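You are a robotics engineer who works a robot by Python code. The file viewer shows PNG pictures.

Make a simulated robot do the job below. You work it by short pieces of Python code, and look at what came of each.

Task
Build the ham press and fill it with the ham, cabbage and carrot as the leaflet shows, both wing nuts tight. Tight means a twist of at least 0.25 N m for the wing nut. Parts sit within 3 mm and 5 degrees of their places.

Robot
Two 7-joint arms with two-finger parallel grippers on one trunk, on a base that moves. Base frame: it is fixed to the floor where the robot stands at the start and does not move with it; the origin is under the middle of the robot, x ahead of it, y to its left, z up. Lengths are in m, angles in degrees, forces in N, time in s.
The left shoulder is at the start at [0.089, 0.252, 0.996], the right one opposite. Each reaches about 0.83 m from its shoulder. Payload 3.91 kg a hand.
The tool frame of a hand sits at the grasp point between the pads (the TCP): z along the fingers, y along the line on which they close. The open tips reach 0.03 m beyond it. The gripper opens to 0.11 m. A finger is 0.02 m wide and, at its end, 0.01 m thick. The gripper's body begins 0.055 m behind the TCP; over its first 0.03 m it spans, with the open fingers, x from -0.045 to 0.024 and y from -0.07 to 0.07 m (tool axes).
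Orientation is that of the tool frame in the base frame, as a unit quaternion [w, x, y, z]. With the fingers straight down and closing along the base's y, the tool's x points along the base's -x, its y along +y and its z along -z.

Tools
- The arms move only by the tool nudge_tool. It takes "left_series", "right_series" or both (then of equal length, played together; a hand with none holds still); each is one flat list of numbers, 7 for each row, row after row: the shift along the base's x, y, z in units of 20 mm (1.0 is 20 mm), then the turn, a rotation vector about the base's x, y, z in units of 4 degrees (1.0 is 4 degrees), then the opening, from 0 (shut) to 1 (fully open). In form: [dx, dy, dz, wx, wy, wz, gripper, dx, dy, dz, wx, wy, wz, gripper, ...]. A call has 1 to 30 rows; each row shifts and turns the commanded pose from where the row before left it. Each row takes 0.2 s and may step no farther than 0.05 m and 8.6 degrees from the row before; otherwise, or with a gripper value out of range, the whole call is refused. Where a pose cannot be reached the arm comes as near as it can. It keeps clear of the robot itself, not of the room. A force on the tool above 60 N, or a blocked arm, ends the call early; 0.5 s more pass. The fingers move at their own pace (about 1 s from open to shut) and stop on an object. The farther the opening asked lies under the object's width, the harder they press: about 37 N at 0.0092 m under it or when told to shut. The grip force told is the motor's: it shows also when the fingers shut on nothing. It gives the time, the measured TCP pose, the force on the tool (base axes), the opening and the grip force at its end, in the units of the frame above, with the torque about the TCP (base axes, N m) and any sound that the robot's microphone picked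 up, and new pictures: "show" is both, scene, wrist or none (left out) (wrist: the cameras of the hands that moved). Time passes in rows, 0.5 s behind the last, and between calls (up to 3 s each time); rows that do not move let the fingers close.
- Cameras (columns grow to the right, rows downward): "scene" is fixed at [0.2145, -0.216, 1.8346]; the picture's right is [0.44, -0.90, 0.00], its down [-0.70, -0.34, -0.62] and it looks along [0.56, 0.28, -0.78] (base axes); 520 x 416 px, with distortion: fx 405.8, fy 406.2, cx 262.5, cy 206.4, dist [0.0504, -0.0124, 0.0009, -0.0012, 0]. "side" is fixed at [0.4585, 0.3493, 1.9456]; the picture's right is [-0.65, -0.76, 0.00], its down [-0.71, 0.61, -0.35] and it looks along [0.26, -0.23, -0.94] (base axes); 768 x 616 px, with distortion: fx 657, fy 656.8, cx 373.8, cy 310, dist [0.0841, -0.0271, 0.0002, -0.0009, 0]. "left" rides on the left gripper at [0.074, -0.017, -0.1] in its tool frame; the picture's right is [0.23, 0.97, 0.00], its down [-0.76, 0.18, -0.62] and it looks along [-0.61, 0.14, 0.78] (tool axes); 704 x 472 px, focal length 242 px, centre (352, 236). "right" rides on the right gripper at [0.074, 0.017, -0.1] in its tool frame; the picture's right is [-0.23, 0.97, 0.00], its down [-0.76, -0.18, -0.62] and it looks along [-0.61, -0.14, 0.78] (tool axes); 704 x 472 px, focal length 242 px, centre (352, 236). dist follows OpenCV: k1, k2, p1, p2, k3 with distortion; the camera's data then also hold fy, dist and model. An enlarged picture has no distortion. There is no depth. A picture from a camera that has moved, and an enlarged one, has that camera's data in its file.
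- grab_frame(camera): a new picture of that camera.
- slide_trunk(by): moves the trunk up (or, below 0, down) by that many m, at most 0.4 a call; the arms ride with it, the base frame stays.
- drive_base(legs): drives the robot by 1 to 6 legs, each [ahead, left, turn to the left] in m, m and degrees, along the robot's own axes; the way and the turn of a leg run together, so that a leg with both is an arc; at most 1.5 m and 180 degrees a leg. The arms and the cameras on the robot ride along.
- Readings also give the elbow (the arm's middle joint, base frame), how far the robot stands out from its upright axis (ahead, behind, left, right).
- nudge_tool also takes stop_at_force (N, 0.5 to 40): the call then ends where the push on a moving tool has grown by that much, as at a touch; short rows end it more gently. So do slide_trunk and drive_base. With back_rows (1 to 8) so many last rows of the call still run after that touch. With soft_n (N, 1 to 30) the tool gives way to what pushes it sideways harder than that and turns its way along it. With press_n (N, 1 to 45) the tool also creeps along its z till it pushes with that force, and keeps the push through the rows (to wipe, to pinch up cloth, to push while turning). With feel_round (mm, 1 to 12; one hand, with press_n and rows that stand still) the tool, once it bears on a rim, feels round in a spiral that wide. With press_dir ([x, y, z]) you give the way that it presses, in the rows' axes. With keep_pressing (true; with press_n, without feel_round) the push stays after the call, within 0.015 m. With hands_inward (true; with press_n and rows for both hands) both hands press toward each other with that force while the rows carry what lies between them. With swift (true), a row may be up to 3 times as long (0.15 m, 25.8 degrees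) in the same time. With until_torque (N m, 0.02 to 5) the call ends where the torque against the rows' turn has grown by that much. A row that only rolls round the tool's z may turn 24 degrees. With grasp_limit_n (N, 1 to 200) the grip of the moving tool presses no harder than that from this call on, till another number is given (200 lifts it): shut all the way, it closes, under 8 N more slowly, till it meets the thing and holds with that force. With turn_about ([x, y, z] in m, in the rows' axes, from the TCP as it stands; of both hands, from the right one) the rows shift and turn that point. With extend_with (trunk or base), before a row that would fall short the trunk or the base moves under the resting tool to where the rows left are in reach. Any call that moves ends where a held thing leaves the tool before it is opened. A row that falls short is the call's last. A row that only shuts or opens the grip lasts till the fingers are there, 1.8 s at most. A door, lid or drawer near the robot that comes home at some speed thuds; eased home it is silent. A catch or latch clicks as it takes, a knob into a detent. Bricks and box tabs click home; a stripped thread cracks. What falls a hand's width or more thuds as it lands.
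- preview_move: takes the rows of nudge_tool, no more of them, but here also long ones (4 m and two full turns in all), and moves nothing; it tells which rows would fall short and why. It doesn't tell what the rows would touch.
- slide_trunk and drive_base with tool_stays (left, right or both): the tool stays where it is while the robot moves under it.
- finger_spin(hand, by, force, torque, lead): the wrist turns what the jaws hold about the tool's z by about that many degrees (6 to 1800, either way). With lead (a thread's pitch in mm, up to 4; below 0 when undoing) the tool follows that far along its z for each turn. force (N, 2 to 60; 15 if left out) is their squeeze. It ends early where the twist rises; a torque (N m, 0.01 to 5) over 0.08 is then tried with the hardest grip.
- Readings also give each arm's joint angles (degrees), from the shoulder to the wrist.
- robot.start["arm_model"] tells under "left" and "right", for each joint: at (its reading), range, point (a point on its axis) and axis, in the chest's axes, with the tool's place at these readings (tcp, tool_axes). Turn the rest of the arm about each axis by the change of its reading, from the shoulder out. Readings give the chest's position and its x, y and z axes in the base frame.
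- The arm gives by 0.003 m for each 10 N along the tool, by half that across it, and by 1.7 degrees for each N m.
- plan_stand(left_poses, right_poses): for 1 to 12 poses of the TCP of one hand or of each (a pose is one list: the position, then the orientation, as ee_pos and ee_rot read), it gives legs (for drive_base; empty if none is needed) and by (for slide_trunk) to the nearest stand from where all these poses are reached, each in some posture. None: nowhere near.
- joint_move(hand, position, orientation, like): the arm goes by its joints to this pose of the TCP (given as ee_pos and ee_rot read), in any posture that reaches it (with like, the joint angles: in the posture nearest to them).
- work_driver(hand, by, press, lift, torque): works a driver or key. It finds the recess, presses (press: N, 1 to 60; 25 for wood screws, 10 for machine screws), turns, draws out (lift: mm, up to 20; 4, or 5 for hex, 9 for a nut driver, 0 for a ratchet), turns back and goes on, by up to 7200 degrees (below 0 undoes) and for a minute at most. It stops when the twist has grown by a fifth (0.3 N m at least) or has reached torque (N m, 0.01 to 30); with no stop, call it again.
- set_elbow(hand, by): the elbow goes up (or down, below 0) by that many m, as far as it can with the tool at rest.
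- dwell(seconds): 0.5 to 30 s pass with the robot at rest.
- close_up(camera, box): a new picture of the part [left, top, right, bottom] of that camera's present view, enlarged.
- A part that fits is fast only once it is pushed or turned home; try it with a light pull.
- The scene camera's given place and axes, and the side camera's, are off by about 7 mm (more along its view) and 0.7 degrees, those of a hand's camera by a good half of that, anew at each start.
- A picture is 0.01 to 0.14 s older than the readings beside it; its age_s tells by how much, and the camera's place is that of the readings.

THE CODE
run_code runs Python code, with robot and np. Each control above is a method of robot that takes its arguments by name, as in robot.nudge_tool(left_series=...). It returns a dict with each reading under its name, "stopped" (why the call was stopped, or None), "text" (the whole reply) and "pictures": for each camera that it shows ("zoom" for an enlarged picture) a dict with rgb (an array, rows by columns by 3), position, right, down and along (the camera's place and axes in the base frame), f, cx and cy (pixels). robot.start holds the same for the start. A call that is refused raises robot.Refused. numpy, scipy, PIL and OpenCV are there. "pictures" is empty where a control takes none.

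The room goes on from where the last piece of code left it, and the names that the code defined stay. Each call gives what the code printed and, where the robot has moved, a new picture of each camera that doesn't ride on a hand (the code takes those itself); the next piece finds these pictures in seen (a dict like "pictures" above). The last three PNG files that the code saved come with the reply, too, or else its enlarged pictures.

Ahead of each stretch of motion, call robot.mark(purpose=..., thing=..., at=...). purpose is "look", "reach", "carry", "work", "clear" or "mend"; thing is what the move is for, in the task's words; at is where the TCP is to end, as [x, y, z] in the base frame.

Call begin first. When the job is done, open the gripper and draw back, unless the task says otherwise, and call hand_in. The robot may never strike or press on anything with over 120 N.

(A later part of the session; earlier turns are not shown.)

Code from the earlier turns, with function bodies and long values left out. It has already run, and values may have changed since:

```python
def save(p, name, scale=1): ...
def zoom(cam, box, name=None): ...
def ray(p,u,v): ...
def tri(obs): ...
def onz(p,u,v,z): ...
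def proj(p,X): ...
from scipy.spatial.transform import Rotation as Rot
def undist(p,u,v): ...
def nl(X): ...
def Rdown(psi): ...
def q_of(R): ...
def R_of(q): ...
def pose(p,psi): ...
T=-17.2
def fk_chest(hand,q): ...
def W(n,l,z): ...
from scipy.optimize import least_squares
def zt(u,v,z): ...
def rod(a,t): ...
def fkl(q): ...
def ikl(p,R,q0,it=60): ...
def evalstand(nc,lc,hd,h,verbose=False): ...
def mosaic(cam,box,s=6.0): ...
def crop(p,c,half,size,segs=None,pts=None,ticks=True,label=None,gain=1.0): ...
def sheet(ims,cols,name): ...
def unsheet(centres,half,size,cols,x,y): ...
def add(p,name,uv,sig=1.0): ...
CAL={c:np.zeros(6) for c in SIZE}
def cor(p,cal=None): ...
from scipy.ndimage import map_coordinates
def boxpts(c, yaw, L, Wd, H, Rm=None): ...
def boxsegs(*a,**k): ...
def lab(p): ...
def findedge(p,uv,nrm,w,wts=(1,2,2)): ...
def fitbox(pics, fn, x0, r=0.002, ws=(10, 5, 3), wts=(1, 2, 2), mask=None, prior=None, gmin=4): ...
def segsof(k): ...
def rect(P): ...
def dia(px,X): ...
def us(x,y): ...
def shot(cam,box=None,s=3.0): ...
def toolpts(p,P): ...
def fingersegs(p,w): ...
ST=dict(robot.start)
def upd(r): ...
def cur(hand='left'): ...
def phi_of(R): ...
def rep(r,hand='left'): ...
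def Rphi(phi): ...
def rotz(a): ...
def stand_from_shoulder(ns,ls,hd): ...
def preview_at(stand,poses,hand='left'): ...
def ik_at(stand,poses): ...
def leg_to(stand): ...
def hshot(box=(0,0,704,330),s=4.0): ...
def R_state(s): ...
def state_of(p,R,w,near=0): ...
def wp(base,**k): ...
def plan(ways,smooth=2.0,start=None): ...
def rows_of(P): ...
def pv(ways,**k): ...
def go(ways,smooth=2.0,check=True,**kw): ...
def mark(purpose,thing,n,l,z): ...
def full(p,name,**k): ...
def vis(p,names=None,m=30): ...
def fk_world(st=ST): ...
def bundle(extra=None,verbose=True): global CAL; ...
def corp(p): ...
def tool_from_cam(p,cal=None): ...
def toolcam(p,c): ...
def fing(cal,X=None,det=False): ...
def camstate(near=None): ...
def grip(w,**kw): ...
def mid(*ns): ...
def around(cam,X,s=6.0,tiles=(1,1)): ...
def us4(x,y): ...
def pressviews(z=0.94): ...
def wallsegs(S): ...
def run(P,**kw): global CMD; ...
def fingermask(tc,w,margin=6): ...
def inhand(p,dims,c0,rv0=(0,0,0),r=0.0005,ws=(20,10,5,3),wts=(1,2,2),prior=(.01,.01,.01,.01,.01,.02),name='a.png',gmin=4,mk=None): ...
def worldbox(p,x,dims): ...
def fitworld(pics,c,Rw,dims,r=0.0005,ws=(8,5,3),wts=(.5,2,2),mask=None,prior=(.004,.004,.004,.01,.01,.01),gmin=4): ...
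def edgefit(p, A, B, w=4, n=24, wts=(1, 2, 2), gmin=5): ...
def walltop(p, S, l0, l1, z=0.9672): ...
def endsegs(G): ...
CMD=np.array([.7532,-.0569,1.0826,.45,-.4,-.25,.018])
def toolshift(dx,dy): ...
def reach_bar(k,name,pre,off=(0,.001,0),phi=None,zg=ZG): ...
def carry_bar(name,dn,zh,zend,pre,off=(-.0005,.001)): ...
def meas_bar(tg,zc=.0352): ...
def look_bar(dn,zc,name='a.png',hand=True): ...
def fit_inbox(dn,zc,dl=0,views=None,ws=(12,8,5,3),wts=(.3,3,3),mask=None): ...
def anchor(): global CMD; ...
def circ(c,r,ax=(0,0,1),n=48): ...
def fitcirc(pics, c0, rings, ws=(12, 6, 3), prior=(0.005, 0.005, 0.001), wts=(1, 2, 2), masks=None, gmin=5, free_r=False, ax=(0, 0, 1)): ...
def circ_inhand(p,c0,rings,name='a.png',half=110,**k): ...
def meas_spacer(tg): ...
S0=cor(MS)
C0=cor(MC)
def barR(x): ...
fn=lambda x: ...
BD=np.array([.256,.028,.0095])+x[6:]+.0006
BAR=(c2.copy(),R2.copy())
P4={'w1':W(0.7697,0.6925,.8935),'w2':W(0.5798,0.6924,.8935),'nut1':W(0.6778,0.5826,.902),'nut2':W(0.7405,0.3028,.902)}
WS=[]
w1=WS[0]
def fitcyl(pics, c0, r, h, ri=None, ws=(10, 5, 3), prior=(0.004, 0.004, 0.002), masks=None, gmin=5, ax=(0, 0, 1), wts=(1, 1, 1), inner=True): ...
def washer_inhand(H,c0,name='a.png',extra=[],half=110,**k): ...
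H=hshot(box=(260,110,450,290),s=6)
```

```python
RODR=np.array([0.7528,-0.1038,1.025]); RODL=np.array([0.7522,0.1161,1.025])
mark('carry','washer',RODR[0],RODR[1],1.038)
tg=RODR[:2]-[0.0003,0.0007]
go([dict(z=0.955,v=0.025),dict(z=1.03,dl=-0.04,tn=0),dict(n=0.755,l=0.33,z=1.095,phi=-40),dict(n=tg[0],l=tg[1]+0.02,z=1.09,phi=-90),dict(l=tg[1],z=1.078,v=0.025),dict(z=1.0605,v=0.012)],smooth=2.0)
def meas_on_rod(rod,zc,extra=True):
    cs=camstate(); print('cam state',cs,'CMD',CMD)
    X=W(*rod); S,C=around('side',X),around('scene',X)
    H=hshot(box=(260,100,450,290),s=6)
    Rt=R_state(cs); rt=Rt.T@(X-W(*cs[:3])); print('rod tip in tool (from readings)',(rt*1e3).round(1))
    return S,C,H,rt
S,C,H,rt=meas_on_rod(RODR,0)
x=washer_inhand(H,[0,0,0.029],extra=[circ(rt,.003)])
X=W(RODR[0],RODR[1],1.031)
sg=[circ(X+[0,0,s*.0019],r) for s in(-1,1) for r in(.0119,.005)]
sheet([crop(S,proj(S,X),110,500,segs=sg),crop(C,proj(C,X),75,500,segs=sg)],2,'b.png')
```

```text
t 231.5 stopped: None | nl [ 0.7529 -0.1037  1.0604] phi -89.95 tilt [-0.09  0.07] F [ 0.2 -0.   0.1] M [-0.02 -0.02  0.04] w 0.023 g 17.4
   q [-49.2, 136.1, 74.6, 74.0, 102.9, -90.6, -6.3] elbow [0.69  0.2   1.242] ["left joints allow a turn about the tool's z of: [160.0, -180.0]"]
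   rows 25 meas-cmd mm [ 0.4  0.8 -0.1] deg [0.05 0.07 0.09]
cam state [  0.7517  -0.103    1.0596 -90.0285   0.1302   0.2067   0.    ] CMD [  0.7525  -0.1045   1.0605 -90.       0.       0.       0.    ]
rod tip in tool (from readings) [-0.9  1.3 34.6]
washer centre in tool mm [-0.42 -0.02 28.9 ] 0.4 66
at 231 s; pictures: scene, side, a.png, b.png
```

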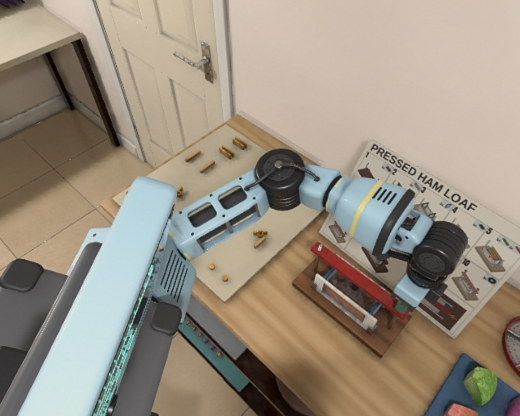

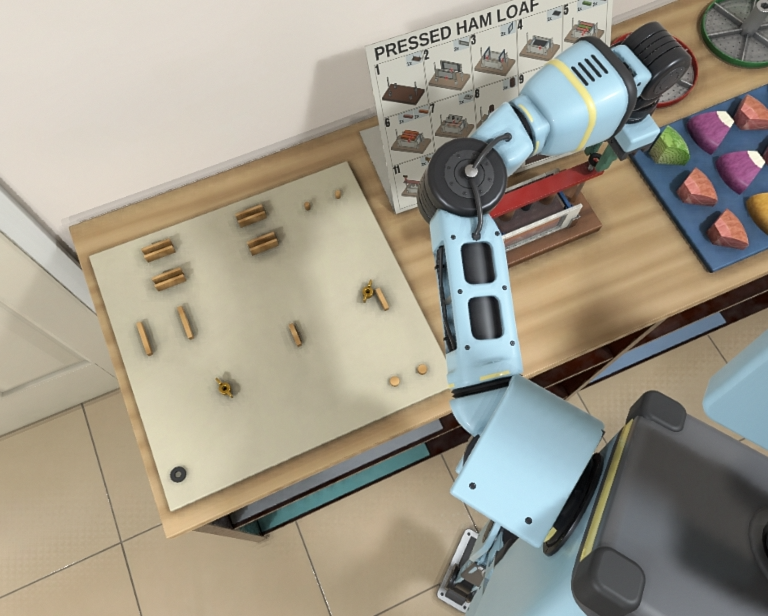

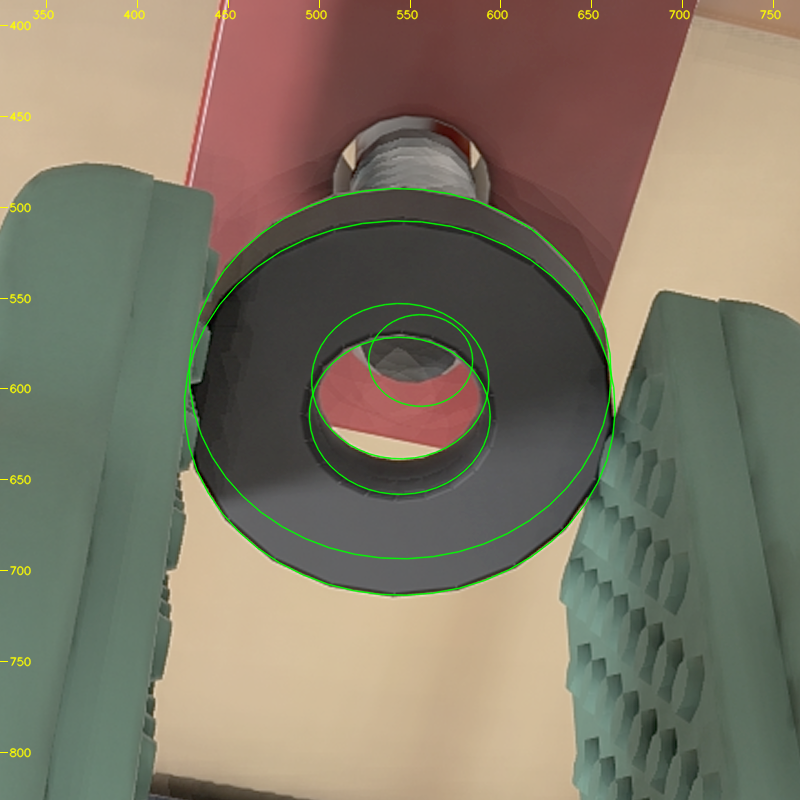

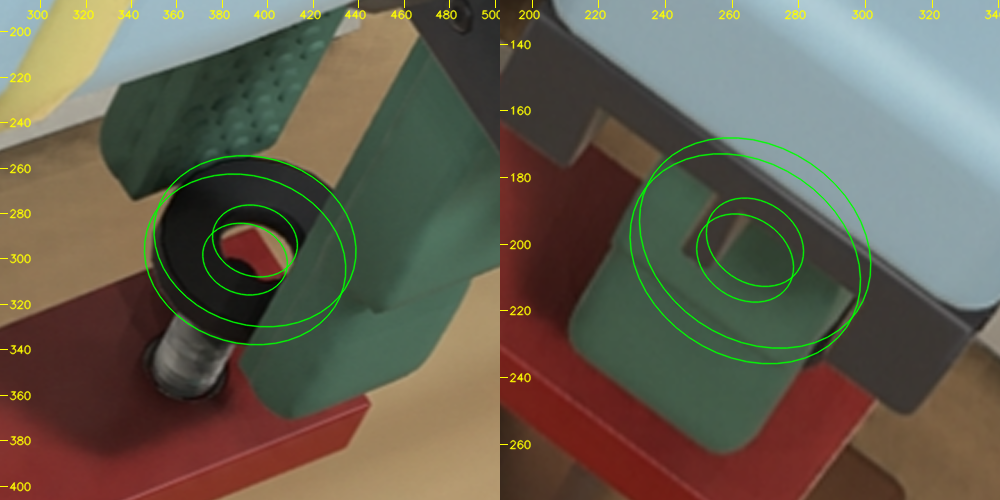

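```python
go([dict(dl=0.0005,dn=0.0001,dz=-0.002,t=1),dict(dz=-0.008,v=0.004),dict(dz=-0.0122,v=0.005)],smooth=1.0,stop_at_force=2.5)
S,C,H,rt=meas_on_rod(RODR,0)
x=washer_inhand(H,[0,0,0.029],extra=[circ(rt,.003)])
X=W(RODR[0],RODR[1],1.0086)
sg=[circ(X+[0,0,s*.0019],r) for s in(-1,1) for r in(.0119,.005)]+boxsegs(BAR[0],0,*BD,Rm=BAR[1])
sheet([crop(S,proj(S,X),110,500,segs=sg),crop(C,proj(C,X),75,500,segs=sg)],2,'b.png')
```

```text
t 233.4 stopped: stopped in row 7 (left hand): the force on the tool changed by as much as was asked; the commanded pose now lies on the row's line, as far along as the tool got | nl [ 0.7512 -0.1014  1.0434] phi -89.95 tilt [-0.09  0.07] F [ 0.4 -0.5  0.3] M [ 0.   -0.01  0.  ] w 0.023 g 17.2
   q [-50.4, 135.6, 73.7, 75.1, 102.5, -88.6, -5.9] elbow [0.692 0.198 1.235] ["left joints allow a turn about the tool's z of: [160.0, -180.0]", "stopped in row 7 (left hand): the force on the tool changed by as much as was asked; the commanded pose now lies on the row's line, as far along as the tool got"]
   rows 7 meas-cmd mm [-1.4  2.6 -0.1] deg [0.05 0.07 0.09]
cam state [  0.7519  -0.1032   1.0421 -90.0878   0.1817   0.1483   0.    ] CMD [  0.7526  -0.104    1.0435 -90.       0.       0.       0.    ]
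rod tip in tool (from readings) [-0.7  1.  17.1]
washer centre in tool mm [-0.15 -0.13 28.51] 0.42 61
at 233 s; pictures: scene, side, a.png, b.png
```

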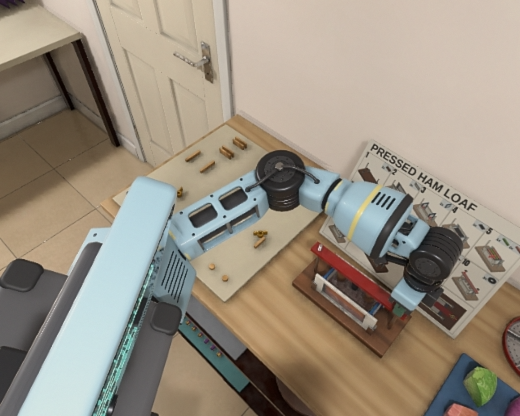

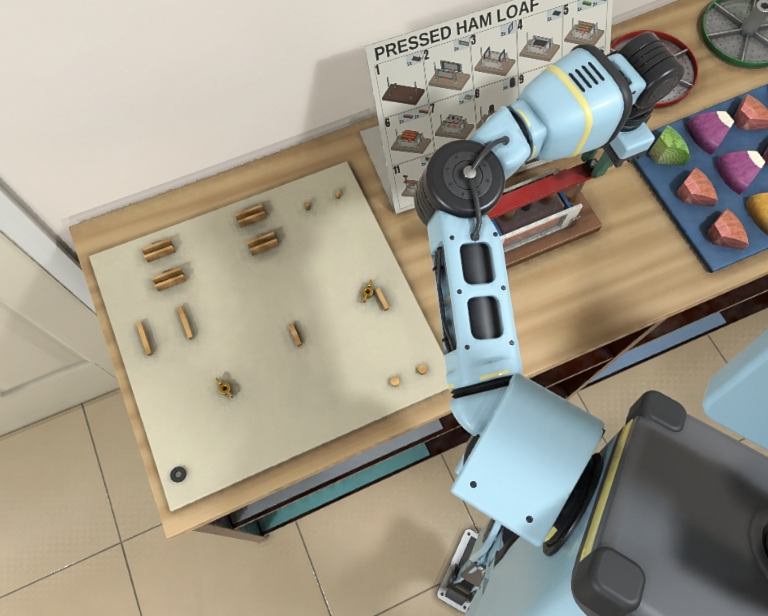

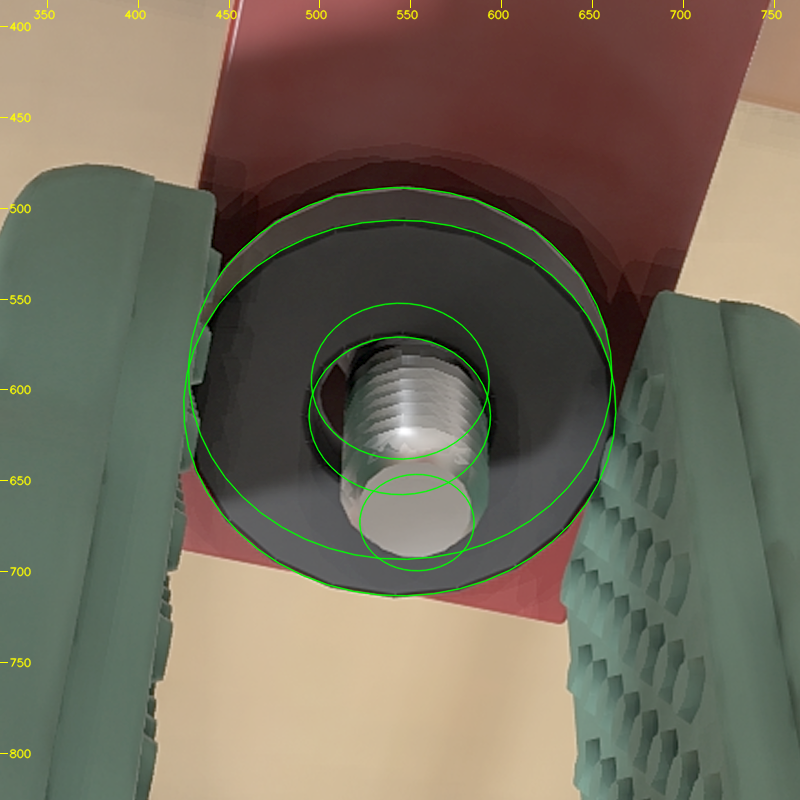

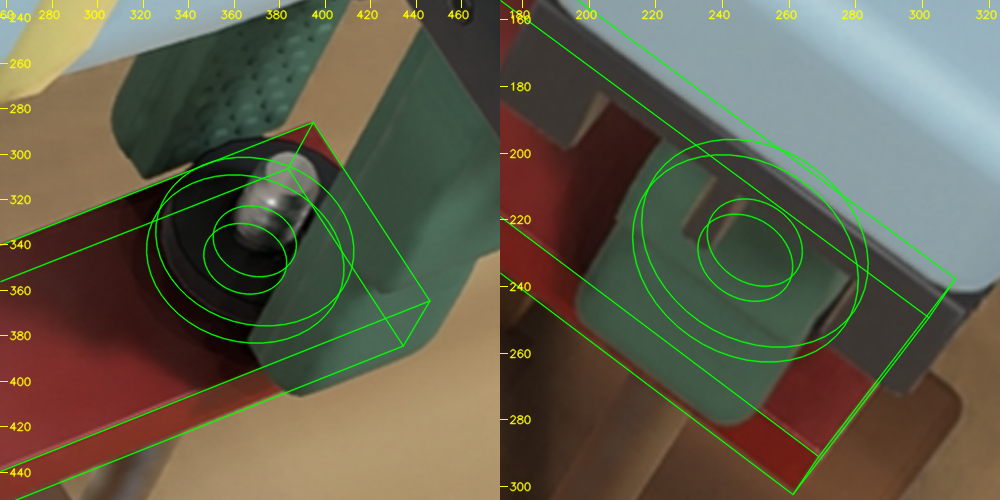

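```python
tc=toolcam(H,CAL['left'])
xr,e,k=fitcirc([tc],[0.0,0.0008,0.0178],[(0.0030,0)],ws=(8,4,3),prior=(.003,.003,.002),gmin=2); print('rod tip in tool',(xr*1e3).round(2),e,k)
zs=np.arange(0.0185,0.030,0.00005)
prof=0
for a in np.radians(np.arange(-40,20,5)):
    P=np.c_[np.full_like(zs,xr[0]+.004*np.cos(a)),np.full_like(zs,xr[1]+.004*np.sin(a)),zs]; uv=proj(tc,P)-.5
    prof=prof+map_coordinates(tc['rgb'].astype(float).mean(2),[uv[:,1],uv[:,0]],order=1)
from scipy.ndimage import gaussian_filter1d
from scipy.signal import find_peaks
d=prof-gaussian_filter1d(prof,15); pk,_=find_peaks(-gaussian_filter1d(d,2)); print((zs[pk]*1e3).round(2))
sheet([crop(tc,proj(tc,xr[:3]+[0,0,.004]),80,800,segs=[circ(xr[:3],.003)])],1,'a.png')
xs,e,k=fitcyl([S],W(RODR[0],RODR[1],1.014),.0119,.0038,None,ws=(5,3),prior=(.0005,.0005,.003)); print(nl(xs),e,k)
```

```text
rod tip in tool [-0.81  0.89 18.59 -0.  ] 0.23946957733887764 48
[20.6  21.85 23.15 24.4  25.65 26.85 28.15 29.05]
[ 0.7523 -0.1039  1.0134] 0.3619064363280255 29
at 233 s; pictures: a.png
```

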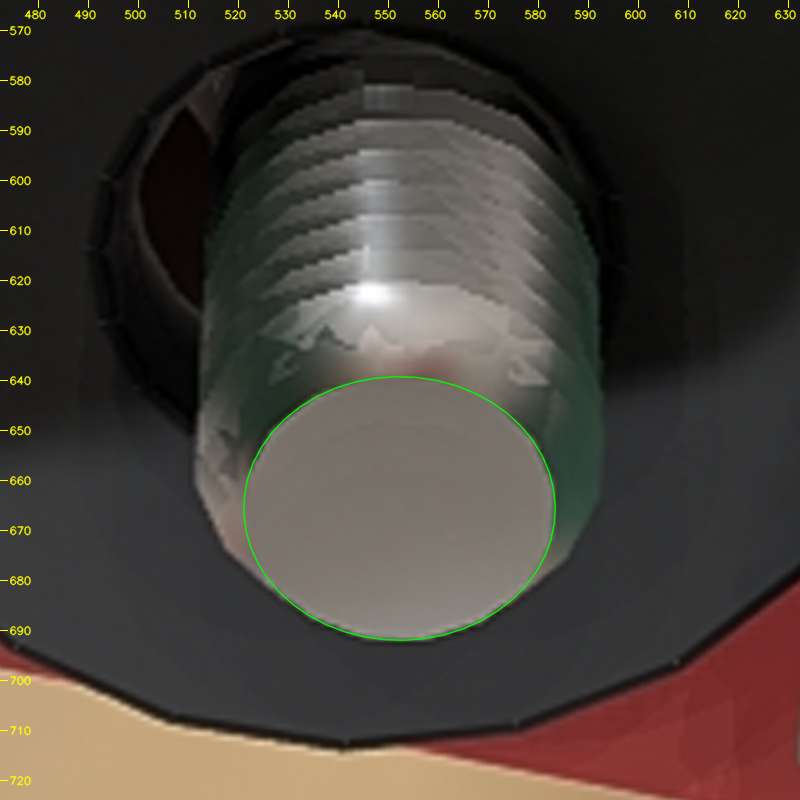

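```python
go([dict(dz=-0.0015,t=1,**toolshift(-0.0003,0.0008)),dict(dz=-0.0029,t=1)],smooth=1.0,stop_at_force=4)
S=around('side',W(*RODR)); xs,e,k=fitcyl([S],W(RODR[0],RODR[1],1.009),.0119,.0038,None,ws=(5,3),prior=(.0005,.0005,.003)); print(nl(xs),e,k)
assert xs[2]<1.0105
mark('clear','washer',CMD[0],CMD[1],1.085)
grip(0.031)
w2=np.array([0.5798,0.6923]); mark('reach','washer',w2[0],w2[1],0.9213)
go([dict(z=1.07,v=0.03),dict(z=1.095,dl=0.025,w=0.036),dict(n=0.735,l=0.2,z=1.09,phi=-65),dict(n=0.66,l=0.5,z=1.05,phi=-20),dict(n=w2[0],l=w2[1]-0.012,z=0.995,phi=10,tn=0.2),dict(l=w2[1]-0.0005,z=0.958,v=0.035),dict(z=0.926,v=0.018)],smooth=2.0)
H=hshot(box=(260,110,450,290),s=6)
x=washer_inhand(H,[0,0,0.0342],ws=(24,12,6,3))
S=around('side',W(*RODR)); C=around('scene',W(*RODR))
xs,e,k=fitcyl([S,C],W(RODR[0],RODR[1],1.0086),.0119,.0038,None,ws=(5,3),prior=(.002,.002,.002)); print('washer on right rod',nl(xs),e,k)
sg=[circ(xs+[0,0,s*.0019],.0119) for s in(-1,1)]+boxsegs(BAR[0],0,*BD,Rm=BAR[1])
sheet([crop(S,proj(S,xs),110,500,segs=sg),crop(C,proj(C,xs),75,500,segs=sg)],2,'b.png')
```

```text
t 234.4 stopped: None | nl [ 0.7531 -0.1031  1.0392] phi -89.95 tilt [-0.09  0.07] F [-0.6 -0.3  0.8] M [ 0.03 -0.03  0.  ] w 0.023 g 16.6
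   q [-50.7, 135.7, 73.6, 74.9, 102.4, -88.2, -6.1] elbow [0.688 0.2   1.236] ["left joints allow a turn about the tool's z of: [160.0, -180.0]"]
   rows 3 meas-cmd mm [-0.3  1.2  0.1] deg [0.05 0.07 0.09]
[ 0.7529 -0.1038  1.0105] 0.1366836357174931 17
Traceback (most recent call last):
  File "code115", line 3, in <module>
    assert xs[2]<1.0105
           ^^^^^^^^^^^^
AssertionError
at 234 s; pictures: scene, side, 849_zoom.png
```

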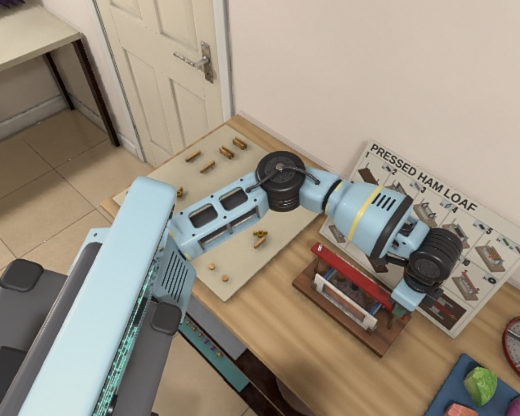

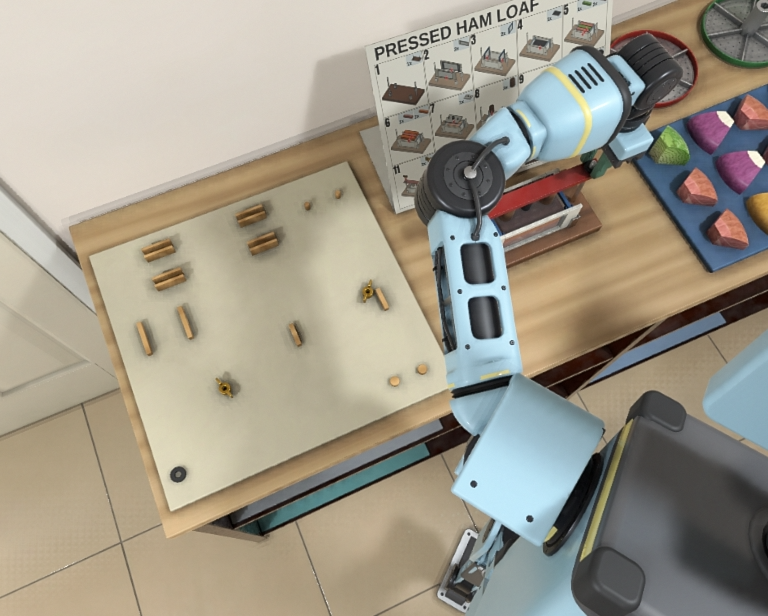

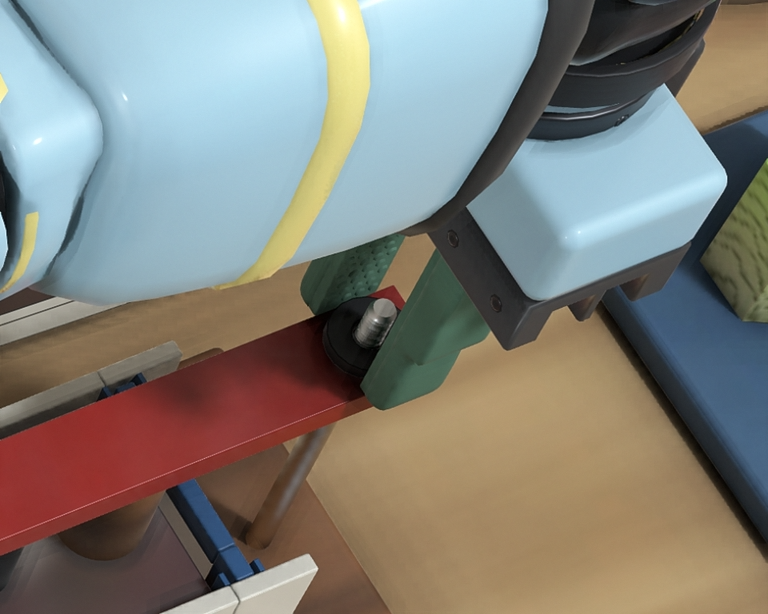

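```python
go([dict(dz=-0.0011,t=1)],smooth=0.0001)
mark('clear','washer',CMD[0],CMD[1],1.085)
grip(0.031)
w2=np.array([0.5798,0.6923]); mark('reach','washer',w2[0],w2[1],0.9213)
go([dict(z=1.07,v=0.03),dict(z=1.095,dl=0.025,w=0.036),dict(n=0.735,l=0.2,z=1.09,phi=-65),dict(n=0.66,l=0.5,z=1.05,phi=-20),dict(n=w2[0],l=w2[1]-0.012,z=0.995,phi=10,tn=0.2),dict(l=w2[1]-0.0005,z=0.958,v=0.035),dict(z=0.926,v=0.018)],smooth=2.0)
H=hshot(box=(260,110,450,290),s=6)
x=washer_inhand(H,[0,0,0.0342],ws=(24,12,6,3))
S=around('side',W(*RODR)); C=around('scene',W(*RODR))
xs,e,k=fitcyl([S,C],W(RODR[0],RODR[1],1.0086),.0119,.0038,None,ws=(5,3),prior=(.002,.002,.002)); print('washer on right rod',nl(xs),e,k)
sg=[circ(xs+[0,0,s*.0019],.0119) for s in(-1,1)]+boxsegs(BAR[0],0,*BD,Rm=BAR[1])
sheet([crop(S,proj(S,xs),110,500,segs=sg),crop(C,proj(C,xs),75,500,segs=sg)],2,'b.png')
```

```text
t 235.0 stopped: None | nl [ 0.7538 -0.1032  1.0384] phi -89.95 tilt [-0.09  0.07] F [ 0.4  0.  -0.3] M [-0.   -0.03 -0.02] w 0.023 g 17.4
   q [-50.8, 135.6, 73.5, 75.0, 102.4, -88.0, -6.1] elbow [0.688 0.2   1.236] ["left joints allow a turn about the tool's z of: [160.0, -180.0]"]
   rows 2 meas-cmd mm [0.4 1.1 0.4] deg [0.05 0.07 0.09]
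t 235.6 stopped: None | nl [ 0.7538 -0.1031  1.0384] phi -89.95 tilt [-0.09  0.07] F [ 0.7  0.7 -0.4] M [ 0.03  0.01 -0.01] w 0.0309 g 0.0
   q [-50.8, 135.6, 73.5, 75.0, 102.4, -88.0, -6.1] elbow [0.695 0.201 1.236] ["left joints allow a turn about the tool's z of: [160.0, -180.0]"]
   rows 1 meas-cmd mm [0.4 1.2 0.4] deg [0.05 0.07 0.09]
t 241.0 stopped: None | nl [0.5782 0.6911 0.9241] phi 9.86 tilt [-0.11  0.45] F [-0.2 -0.6  0.8] M [-0.01 -0.04  0.02] w 0.0363 g 0.1
   q [-50.9, 13.3, 91.0, 99.7, 75.2, -97.1, -2.9] elbow [0.288 0.594 1.084] ["left joints allow a turn about the tool's z of: [170.0, -180.0]"]
   rows 25 meas-cmd mm [-1.6 -0.7 -1.9] deg [-0.14  0.25  0.11]
washer centre in tool mm [-0.84  0.37 33.22] 0.34 79
washer on right rod [ 0.753  -0.104   1.0089] 0.13853218975505582 94
at 241 s; pictures: scene, side, a.png, b.png
```

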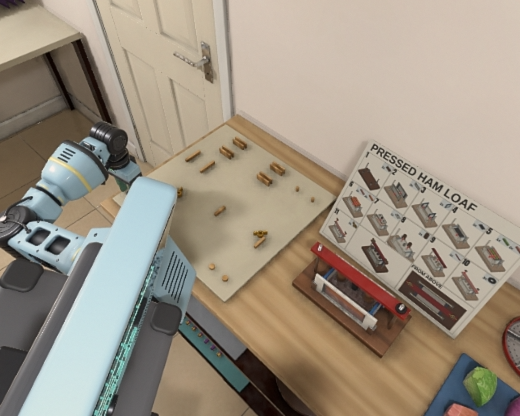

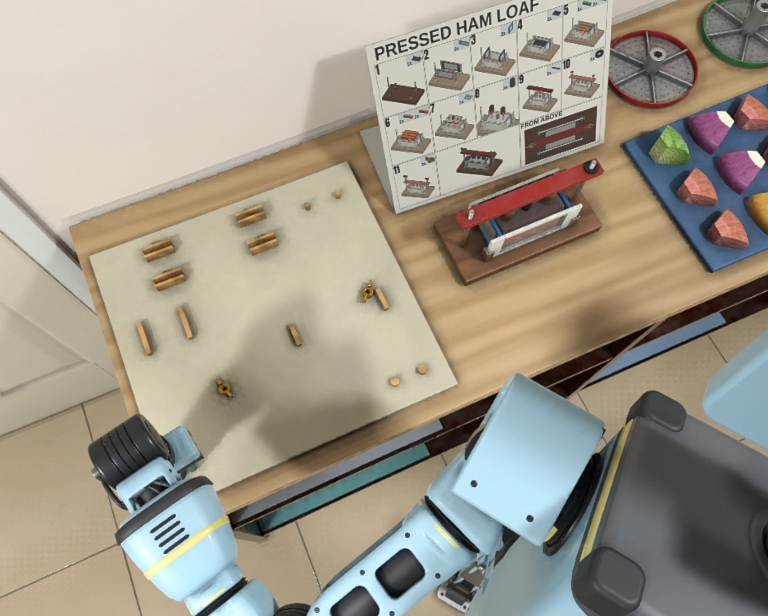

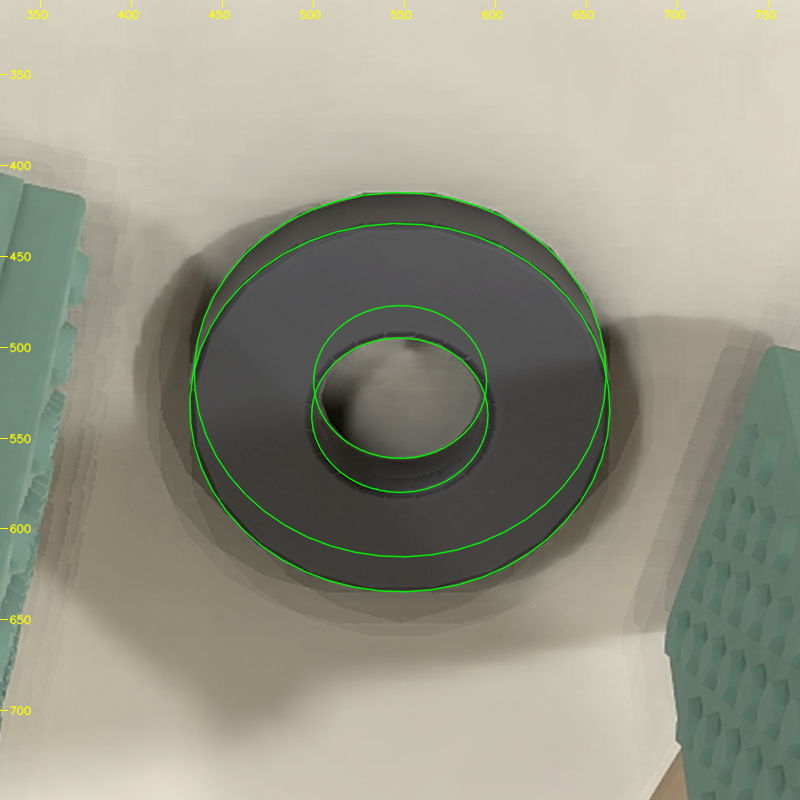

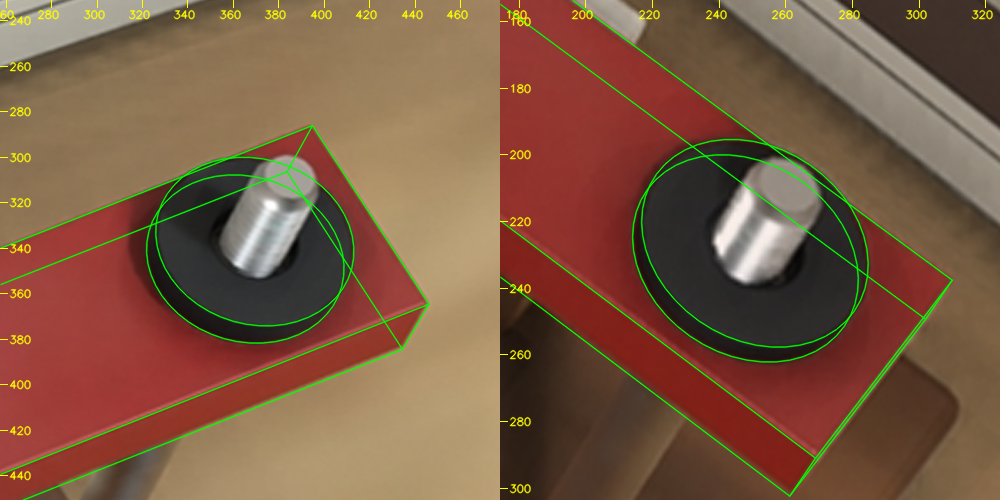

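```python
go([dict(dz=-0.0022,tn=0.0,w=0.031,t=1,**toolshift(-0.0006,0.0006)),dict(dz=-0.0015,t=1)],smooth=1.0,stop_at_force=4)
grip(0.0,grasp_limit_n=20)
H=hshot(box=(260,110,450,290),s=6)
x=washer_inhand(H,[0,0,0.0293],ws=(10,5,3),name=None)
assert 0.021<ST['left_gripper_width']<0.025 and x[2]<0.030
mark('carry','washer',RODL[0],RODL[1],1.038)
tg=RODL[:2]-[-0.0002,0.0005]
go([dict(z=0.955,v=0.025),dict(z=1.03,dl=-0.04,dn=0.015,phi=3),dict(n=0.70,l=0.38,z=1.095,phi=-42),dict(n=tg[0],l=tg[1]+0.02,z=1.09,phi=-90),dict(l=tg[1],z=1.076,v=0.025),dict(z=1.0590,v=0.012)],smooth=2.0)
S,C,H,rt=meas_on_rod(RODL,0)
x=washer_inhand(H,[0,0,0.029],extra=[circ(rt,.003)])
X=W(RODL[0],RODL[1],1.030)
sg=[circ(X+[0,0,s*.0019],r) for s in(-1,1) for r in(.0119,.005)]
sheet([crop(S,proj(S,X),110,500,segs=sg),crop(C,proj(C,X),75,500,segs=sg)],2,'b.png')
```

```text
t 241.7 stopped: None | nl [0.5795 0.6944 0.9232] phi 9.98 tilt [ 0.39 -0.14] F [-0.4 -0.1  0.9] M [-0.02 -0.03  0.03] w 0.0314 g 0.2
   q [-50.5, 13.4, 90.9, 99.1, 75.2, -96.7, -3.4] elbow [0.287 0.595 1.084] ["left joints allow a turn about the tool's z of: [170.0, -180.0]"]
   rows 3 meas-cmd mm [-0.8  1.9  0.9] deg [-0.02 -0.14 -0.39]
t 242.7 stopped: None | nl [0.5793 0.6943 0.922 ] phi 9.98 tilt [ 0.39 -0.14] F [ 0.5  0.8 -0.2] M [0.01 0.01 0.03] w 0.0215 g 17.4
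   q [-50.6, 13.3, 90.9, 99.0, 75.3, -96.6, -3.6] elbow [0.29  0.595 1.081] ["left joints allow a turn about the tool's z of: [170.0, -180.0]"]
   rows 1 meas-cmd mm [-1.   1.8 -0.3] deg [-0.02 -0.14 -0.39]
washer centre in tool mm [-0.25 -0.07 30.09] 0.43 55
Traceback (most recent call last):
  File "code117", line 5, in <module>
    assert 0.021<ST['left_gripper_width']<0.025 and x[2]<0.030
           ^^^^^^^^^^^^^^^^^^^^^^^^^^^^^^^^^^^^^^^^^^^^^^^^^^^
AssertionError
at 243 s; pictures: scene, side, 871_zoom.png, 872_zoom.png, 873_zoom.png
```

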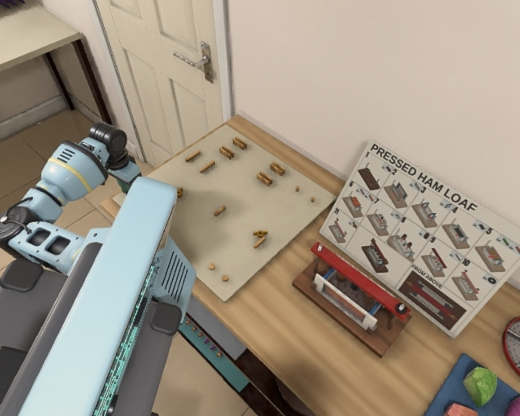

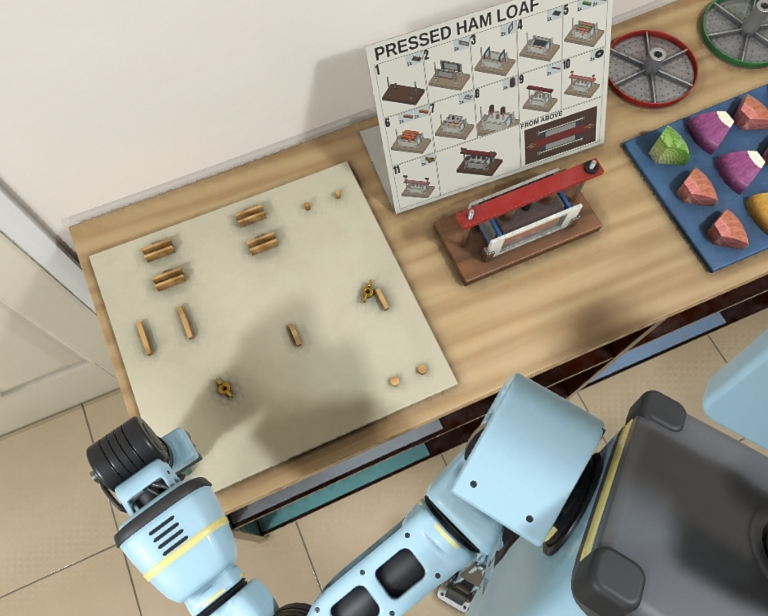

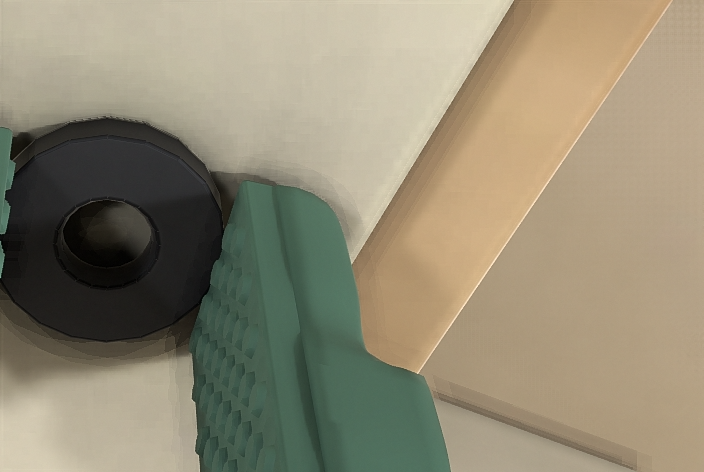

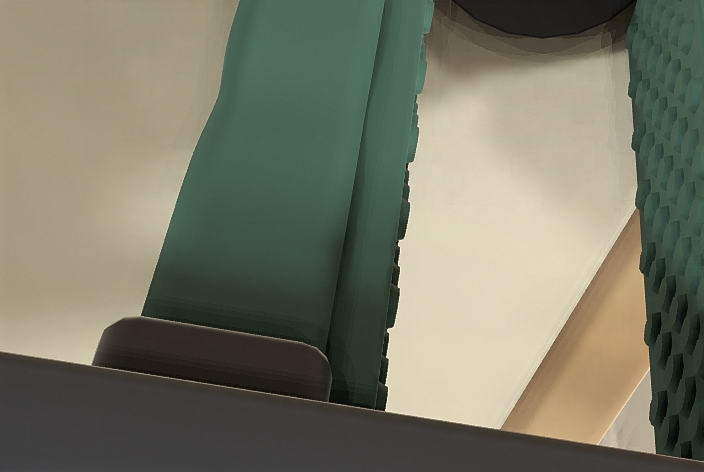

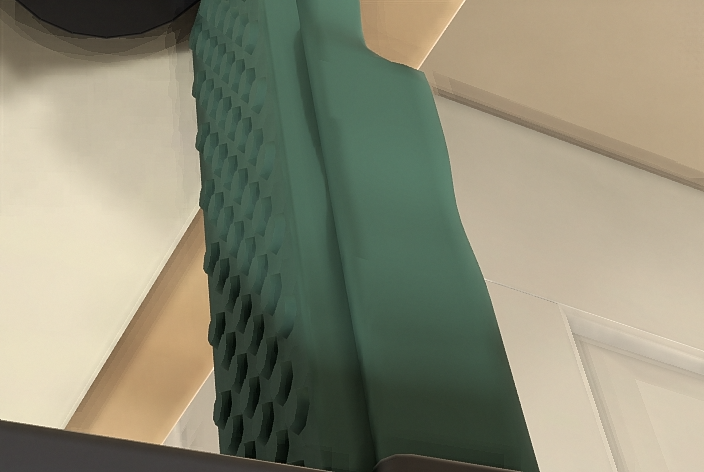

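```python
mark('reach','washer',CMD[0],CMD[1],CMD[2]-0.0012)
grip(0.029)
go([dict(dz=-0.0012,t=1)],smooth=0.0001,stop_at_force=3)
grip(0.0,grasp_limit_n=20)
H=hshot(box=(260,110,450,290),s=6)
x=washer_inhand(H,[0,0,0.0293],ws=(10,5,3))
```

```text
t 243.8 stopped: None | nl [0.5792 0.6943 0.9219] phi 9.98 tilt [ 0.39 -0.14] F [-0.3 -0.4  0.4] M [-0.02  0.04 -0.01] w 0.0288 g 0.1
   q [-50.6, 13.3, 90.9, 99.0, 75.3, -96.6, -3.6] elbow [0.29  0.595 1.081] ["left joints allow a turn about the tool's z of: [170.0, -180.0]"]
   rows 1 meas-cmd mm [-1.1  1.8 -0.4] deg [-0.02 -0.14 -0.39]
t 244.6 stopped: None | nl [0.5785 0.6931 0.9213] phi 9.98 tilt [ 0.39 -0.14] F [-0.  -0.3  0. ] M [ 0.02 -0.02  0.02] w 0.0288 g 0.0
   q [-50.4, 13.3, 90.8, 98.9, 75.1, -96.5, -3.7] elbow [0.289 0.594 1.079] ["left joints allow a turn about the tool's z of: [170.0, -180.0]"]
   rows 2 meas-cmd mm [-1.8  0.6  0.2] deg [-0.02 -0.14 -0.39]
t 245.4 stopped: None | nl [0.5785 0.6931 0.9212] phi 9.98 tilt [ 0.39 -0.14] F [ 0.1 -0.7  0.4] M [-0.01 -0.    0.  ] w 0.0215 g 17.6
   q [-50.4, 13.3, 90.8, 98.9, 75.1, -96.5, -3.7] elbow [0.289 0.594 1.079] ["left joints allow a turn about the tool's z of: [170.0, -180.0]"]
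   rows 1 meas-cmd mm [-1.8  0.6  0.1] deg [-0.02 -0.14 -0.39]
washer centre in tool mm [-0.32 -0.03 28.85] 0.4 51
at 245 s; pictures: scene, side, a.png
```

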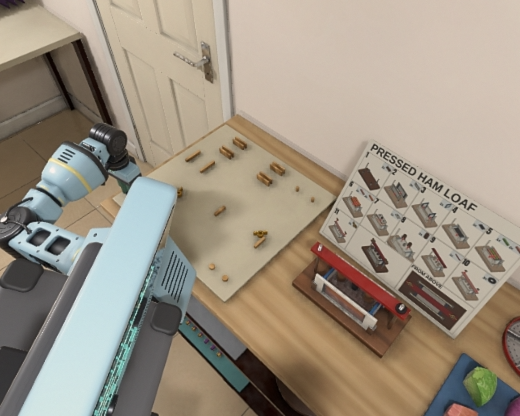

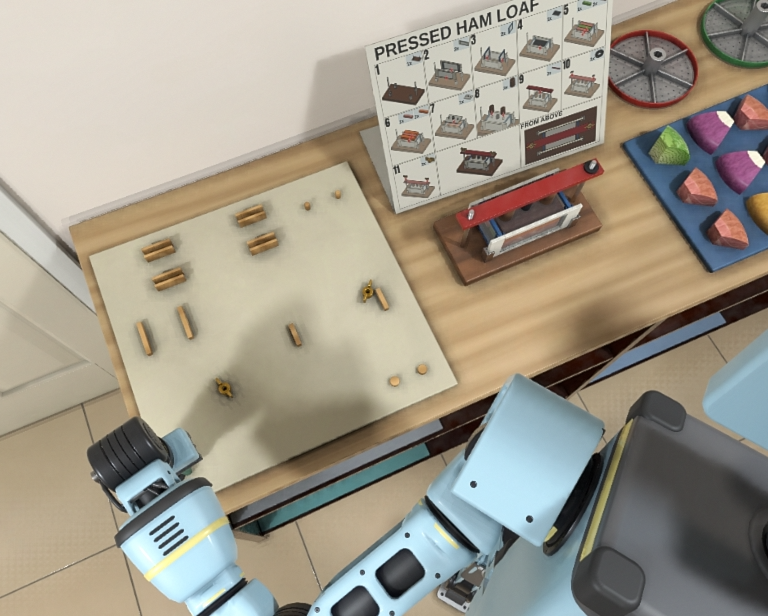

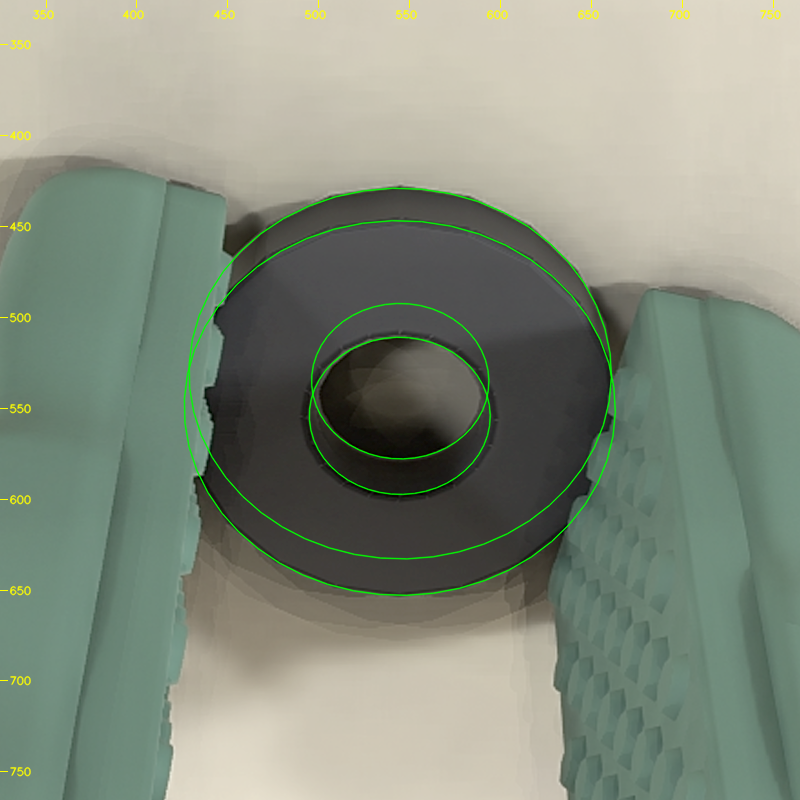

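```python
mark('carry','washer',RODL[0],RODL[1],1.038)
tg=RODL[:2]-[-0.0002,0.0005]
go([dict(z=0.955,v=0.025),dict(z=1.03,dl=-0.04,dn=0.015,phi=3),dict(n=0.70,l=0.38,z=1.095,phi=-42),dict(n=tg[0],l=tg[1]+0.02,z=1.09,phi=-90),dict(l=tg[1],z=1.076,v=0.025),dict(z=1.0590,v=0.012)],smooth=2.0)
S,C,H,rt=meas_on_rod(RODL,0)
x=washer_inhand(H,[0,0,0.029],extra=[circ(rt,.003)])
X=W(RODL[0],RODL[1],1.030)
sg=[circ(X+[0,0,s*.0019],r) for s in(-1,1) for r in(.0119,.005)]
sheet([crop(S,proj(S,X),110,500,segs=sg),crop(C,proj(C,X),75,500,segs=sg)],2,'b.png')
```

```text
t 249.9 stopped: None | nl [0.7511 0.1177 1.0599] phi -89.89 tilt [ 0.09 -0.07] F [ 0.2 -0.2  0. ] M [ 0.01 -0.03  0.02] w 0.0217 g 16.9
   q [-45.4, 97.6, 80.6, 109.4, 96.4, -100.0, -7.3] elbow [0.68  0.41  1.194] ["left joints allow a turn about the tool's z of: [160.0, -180.0]"]
   rows 21 meas-cmd mm [-1.3  2.1  0.9] deg [ 0.11 -0.07 -0.09]
cam state [  0.752    0.1164   1.0599 -89.781    0.0584  -0.132    0.    ] CMD [  0.7524   0.1156   1.059  -90.       0.       0.       0.    ]
rod tip in tool (from readings) [-0.3  0.2 34.9]
washer centre in tool mm [-0.24 -0.09 28.59] 0.49 62
at 250 s; pictures: scene, side, a.png, b.png
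```

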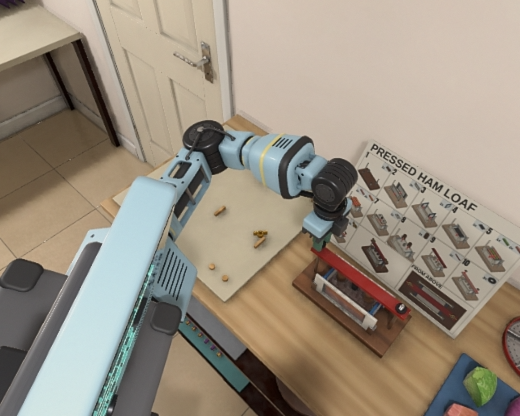

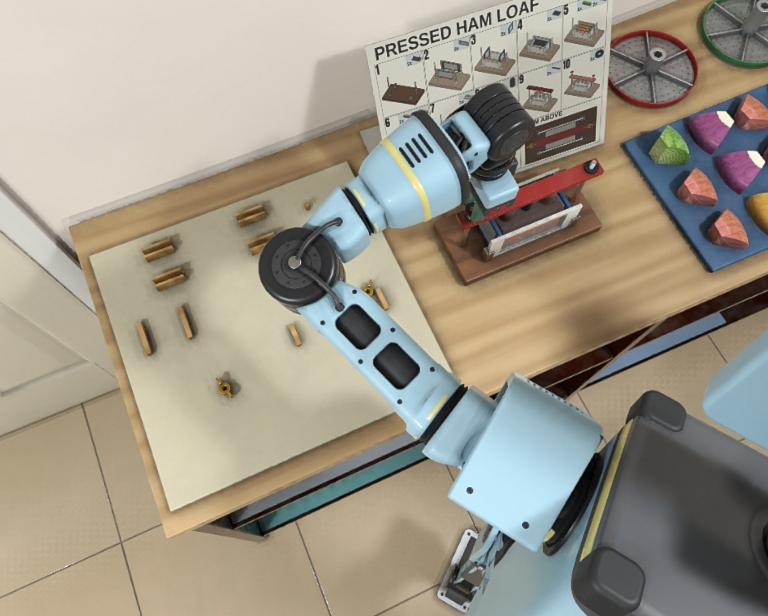

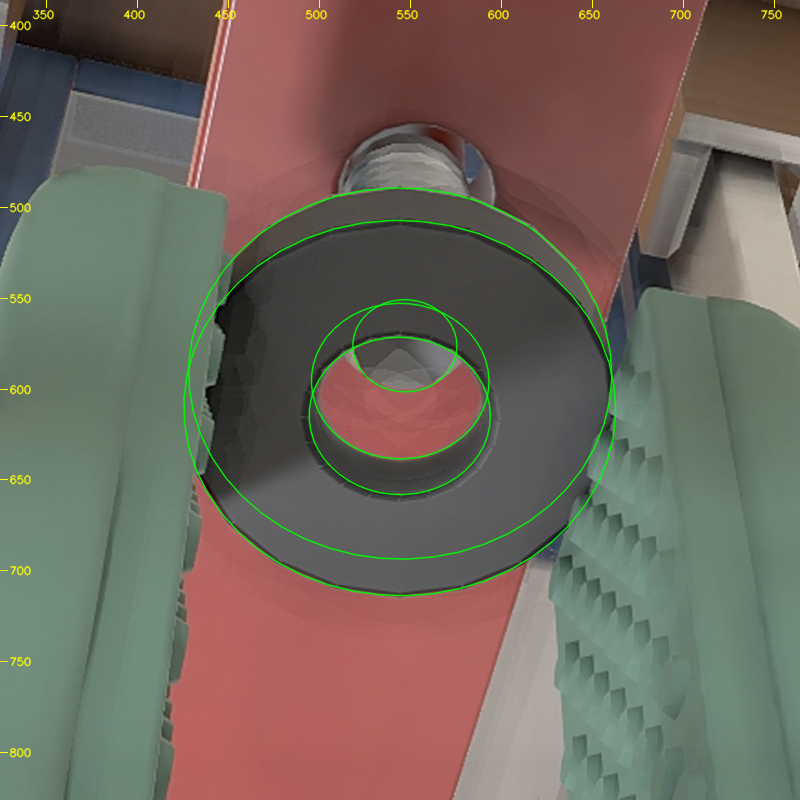

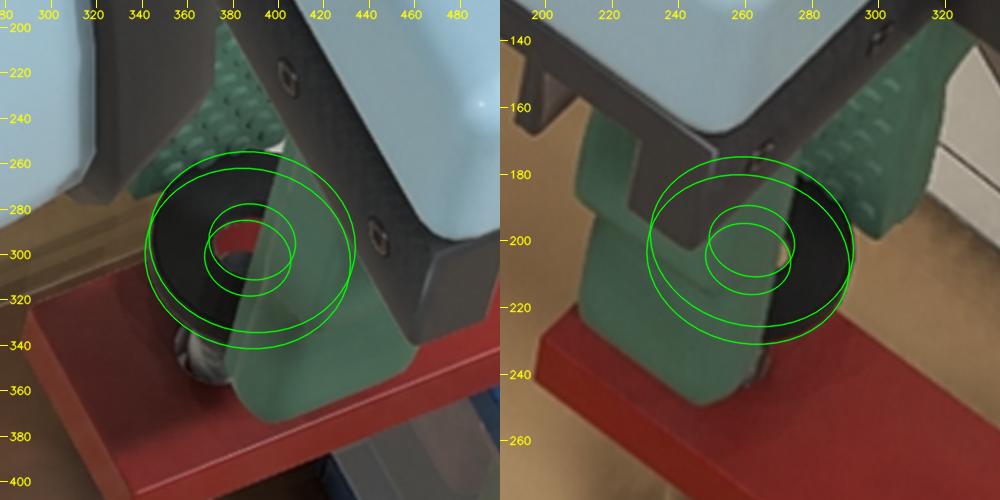

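```python
go([dict(dn=0.0002,dz=-0.003,t=1),dict(dz=-0.0155,v=0.005),dict(dz=-0.003,v=0.003)],smooth=1.0,stop_at_force=4)
S,C,H,rt=meas_on_rod(RODL,0)
tc=toolcam(H,CAL['left'])
xr,e,k=fitcirc([tc],rt,[(0.0030,0)],ws=(12,6,3),prior=(.003,.003,.002),gmin=2); print('rod tip in tool',(xr*1e3).round(2),e,k)
x=washer_inhand(H,[0,0,0.029],extra=[circ(xr[:3],.003)])
def wingR(a): return Rot.from_euler('z',a+T,degrees=True).as_matrix()
def nutsegs(c,Rw,ND):
    # c: bottom centre; Rw: x along wings, z up
    r0,r1,z0,z1,th=ND
    sg=[circ(c,.009,Rw[:,2]),circ(c+Rw[:,2]*.012,.009,Rw[:,2]),circ(c+Rw[:,2]*.012,.0043,Rw[:,2])]
    for s in(-1,1): sg+=boxsegs(c+Rw@np.array([s*(r0+r1)/2,0,(z0+z1)/2]),0,r1-r0,th,z1-z0,Rm=Rw)
    return sg
ND=[.008,.021,.005,.018,.0035]
ims=[]
for k,a in(('nut1',19),('nut2',-40)):
    c=P4[k].copy(); c[2]=.8899
    for p,h in((S0,90),(C0,60)): ims.append(crop(p,proj(p,P4[k]),h,500,segs=nutsegs(c,wingR(a),ND)))
sheet(ims,2,'b.png')
```

```text
t 251.6 stopped: None | nl [0.7522 0.1178 1.0372] phi -89.89 tilt [ 0.09 -0.07] F [-0.1 -0.   1.2] M [-0.02  0.04 -0.02] w 0.0217 g 17.3
   q [-46.9, 96.9, 78.5, 110.0, 94.9, -96.8, -7.6] elbow [0.681 0.416 1.187] ["left joints allow a turn about the tool's z of: [160.0, -180.0]"]
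   rows 7 meas-cmd mm [-0.4  2.2 -0.3] deg [ 0.11 -0.07 -0.09]
cam state [  0.7539   0.1179   1.0376 -89.7855  -0.0114  -0.1089   0.    ] CMD [  0.7526   0.1156   1.0375 -90.       0.       0.       0.    ]
rod tip in tool (from readings) [-1.8 -1.7 12.6]
rod tip in tool [-0.79 -0.72 13.14 -0.  ] 0.1580904301512935 48
washer centre in tool mm [ 0.04 -0.15 28.19] 0.41 49
at 252 s; pictures: scene, side, a.png, b.png
```

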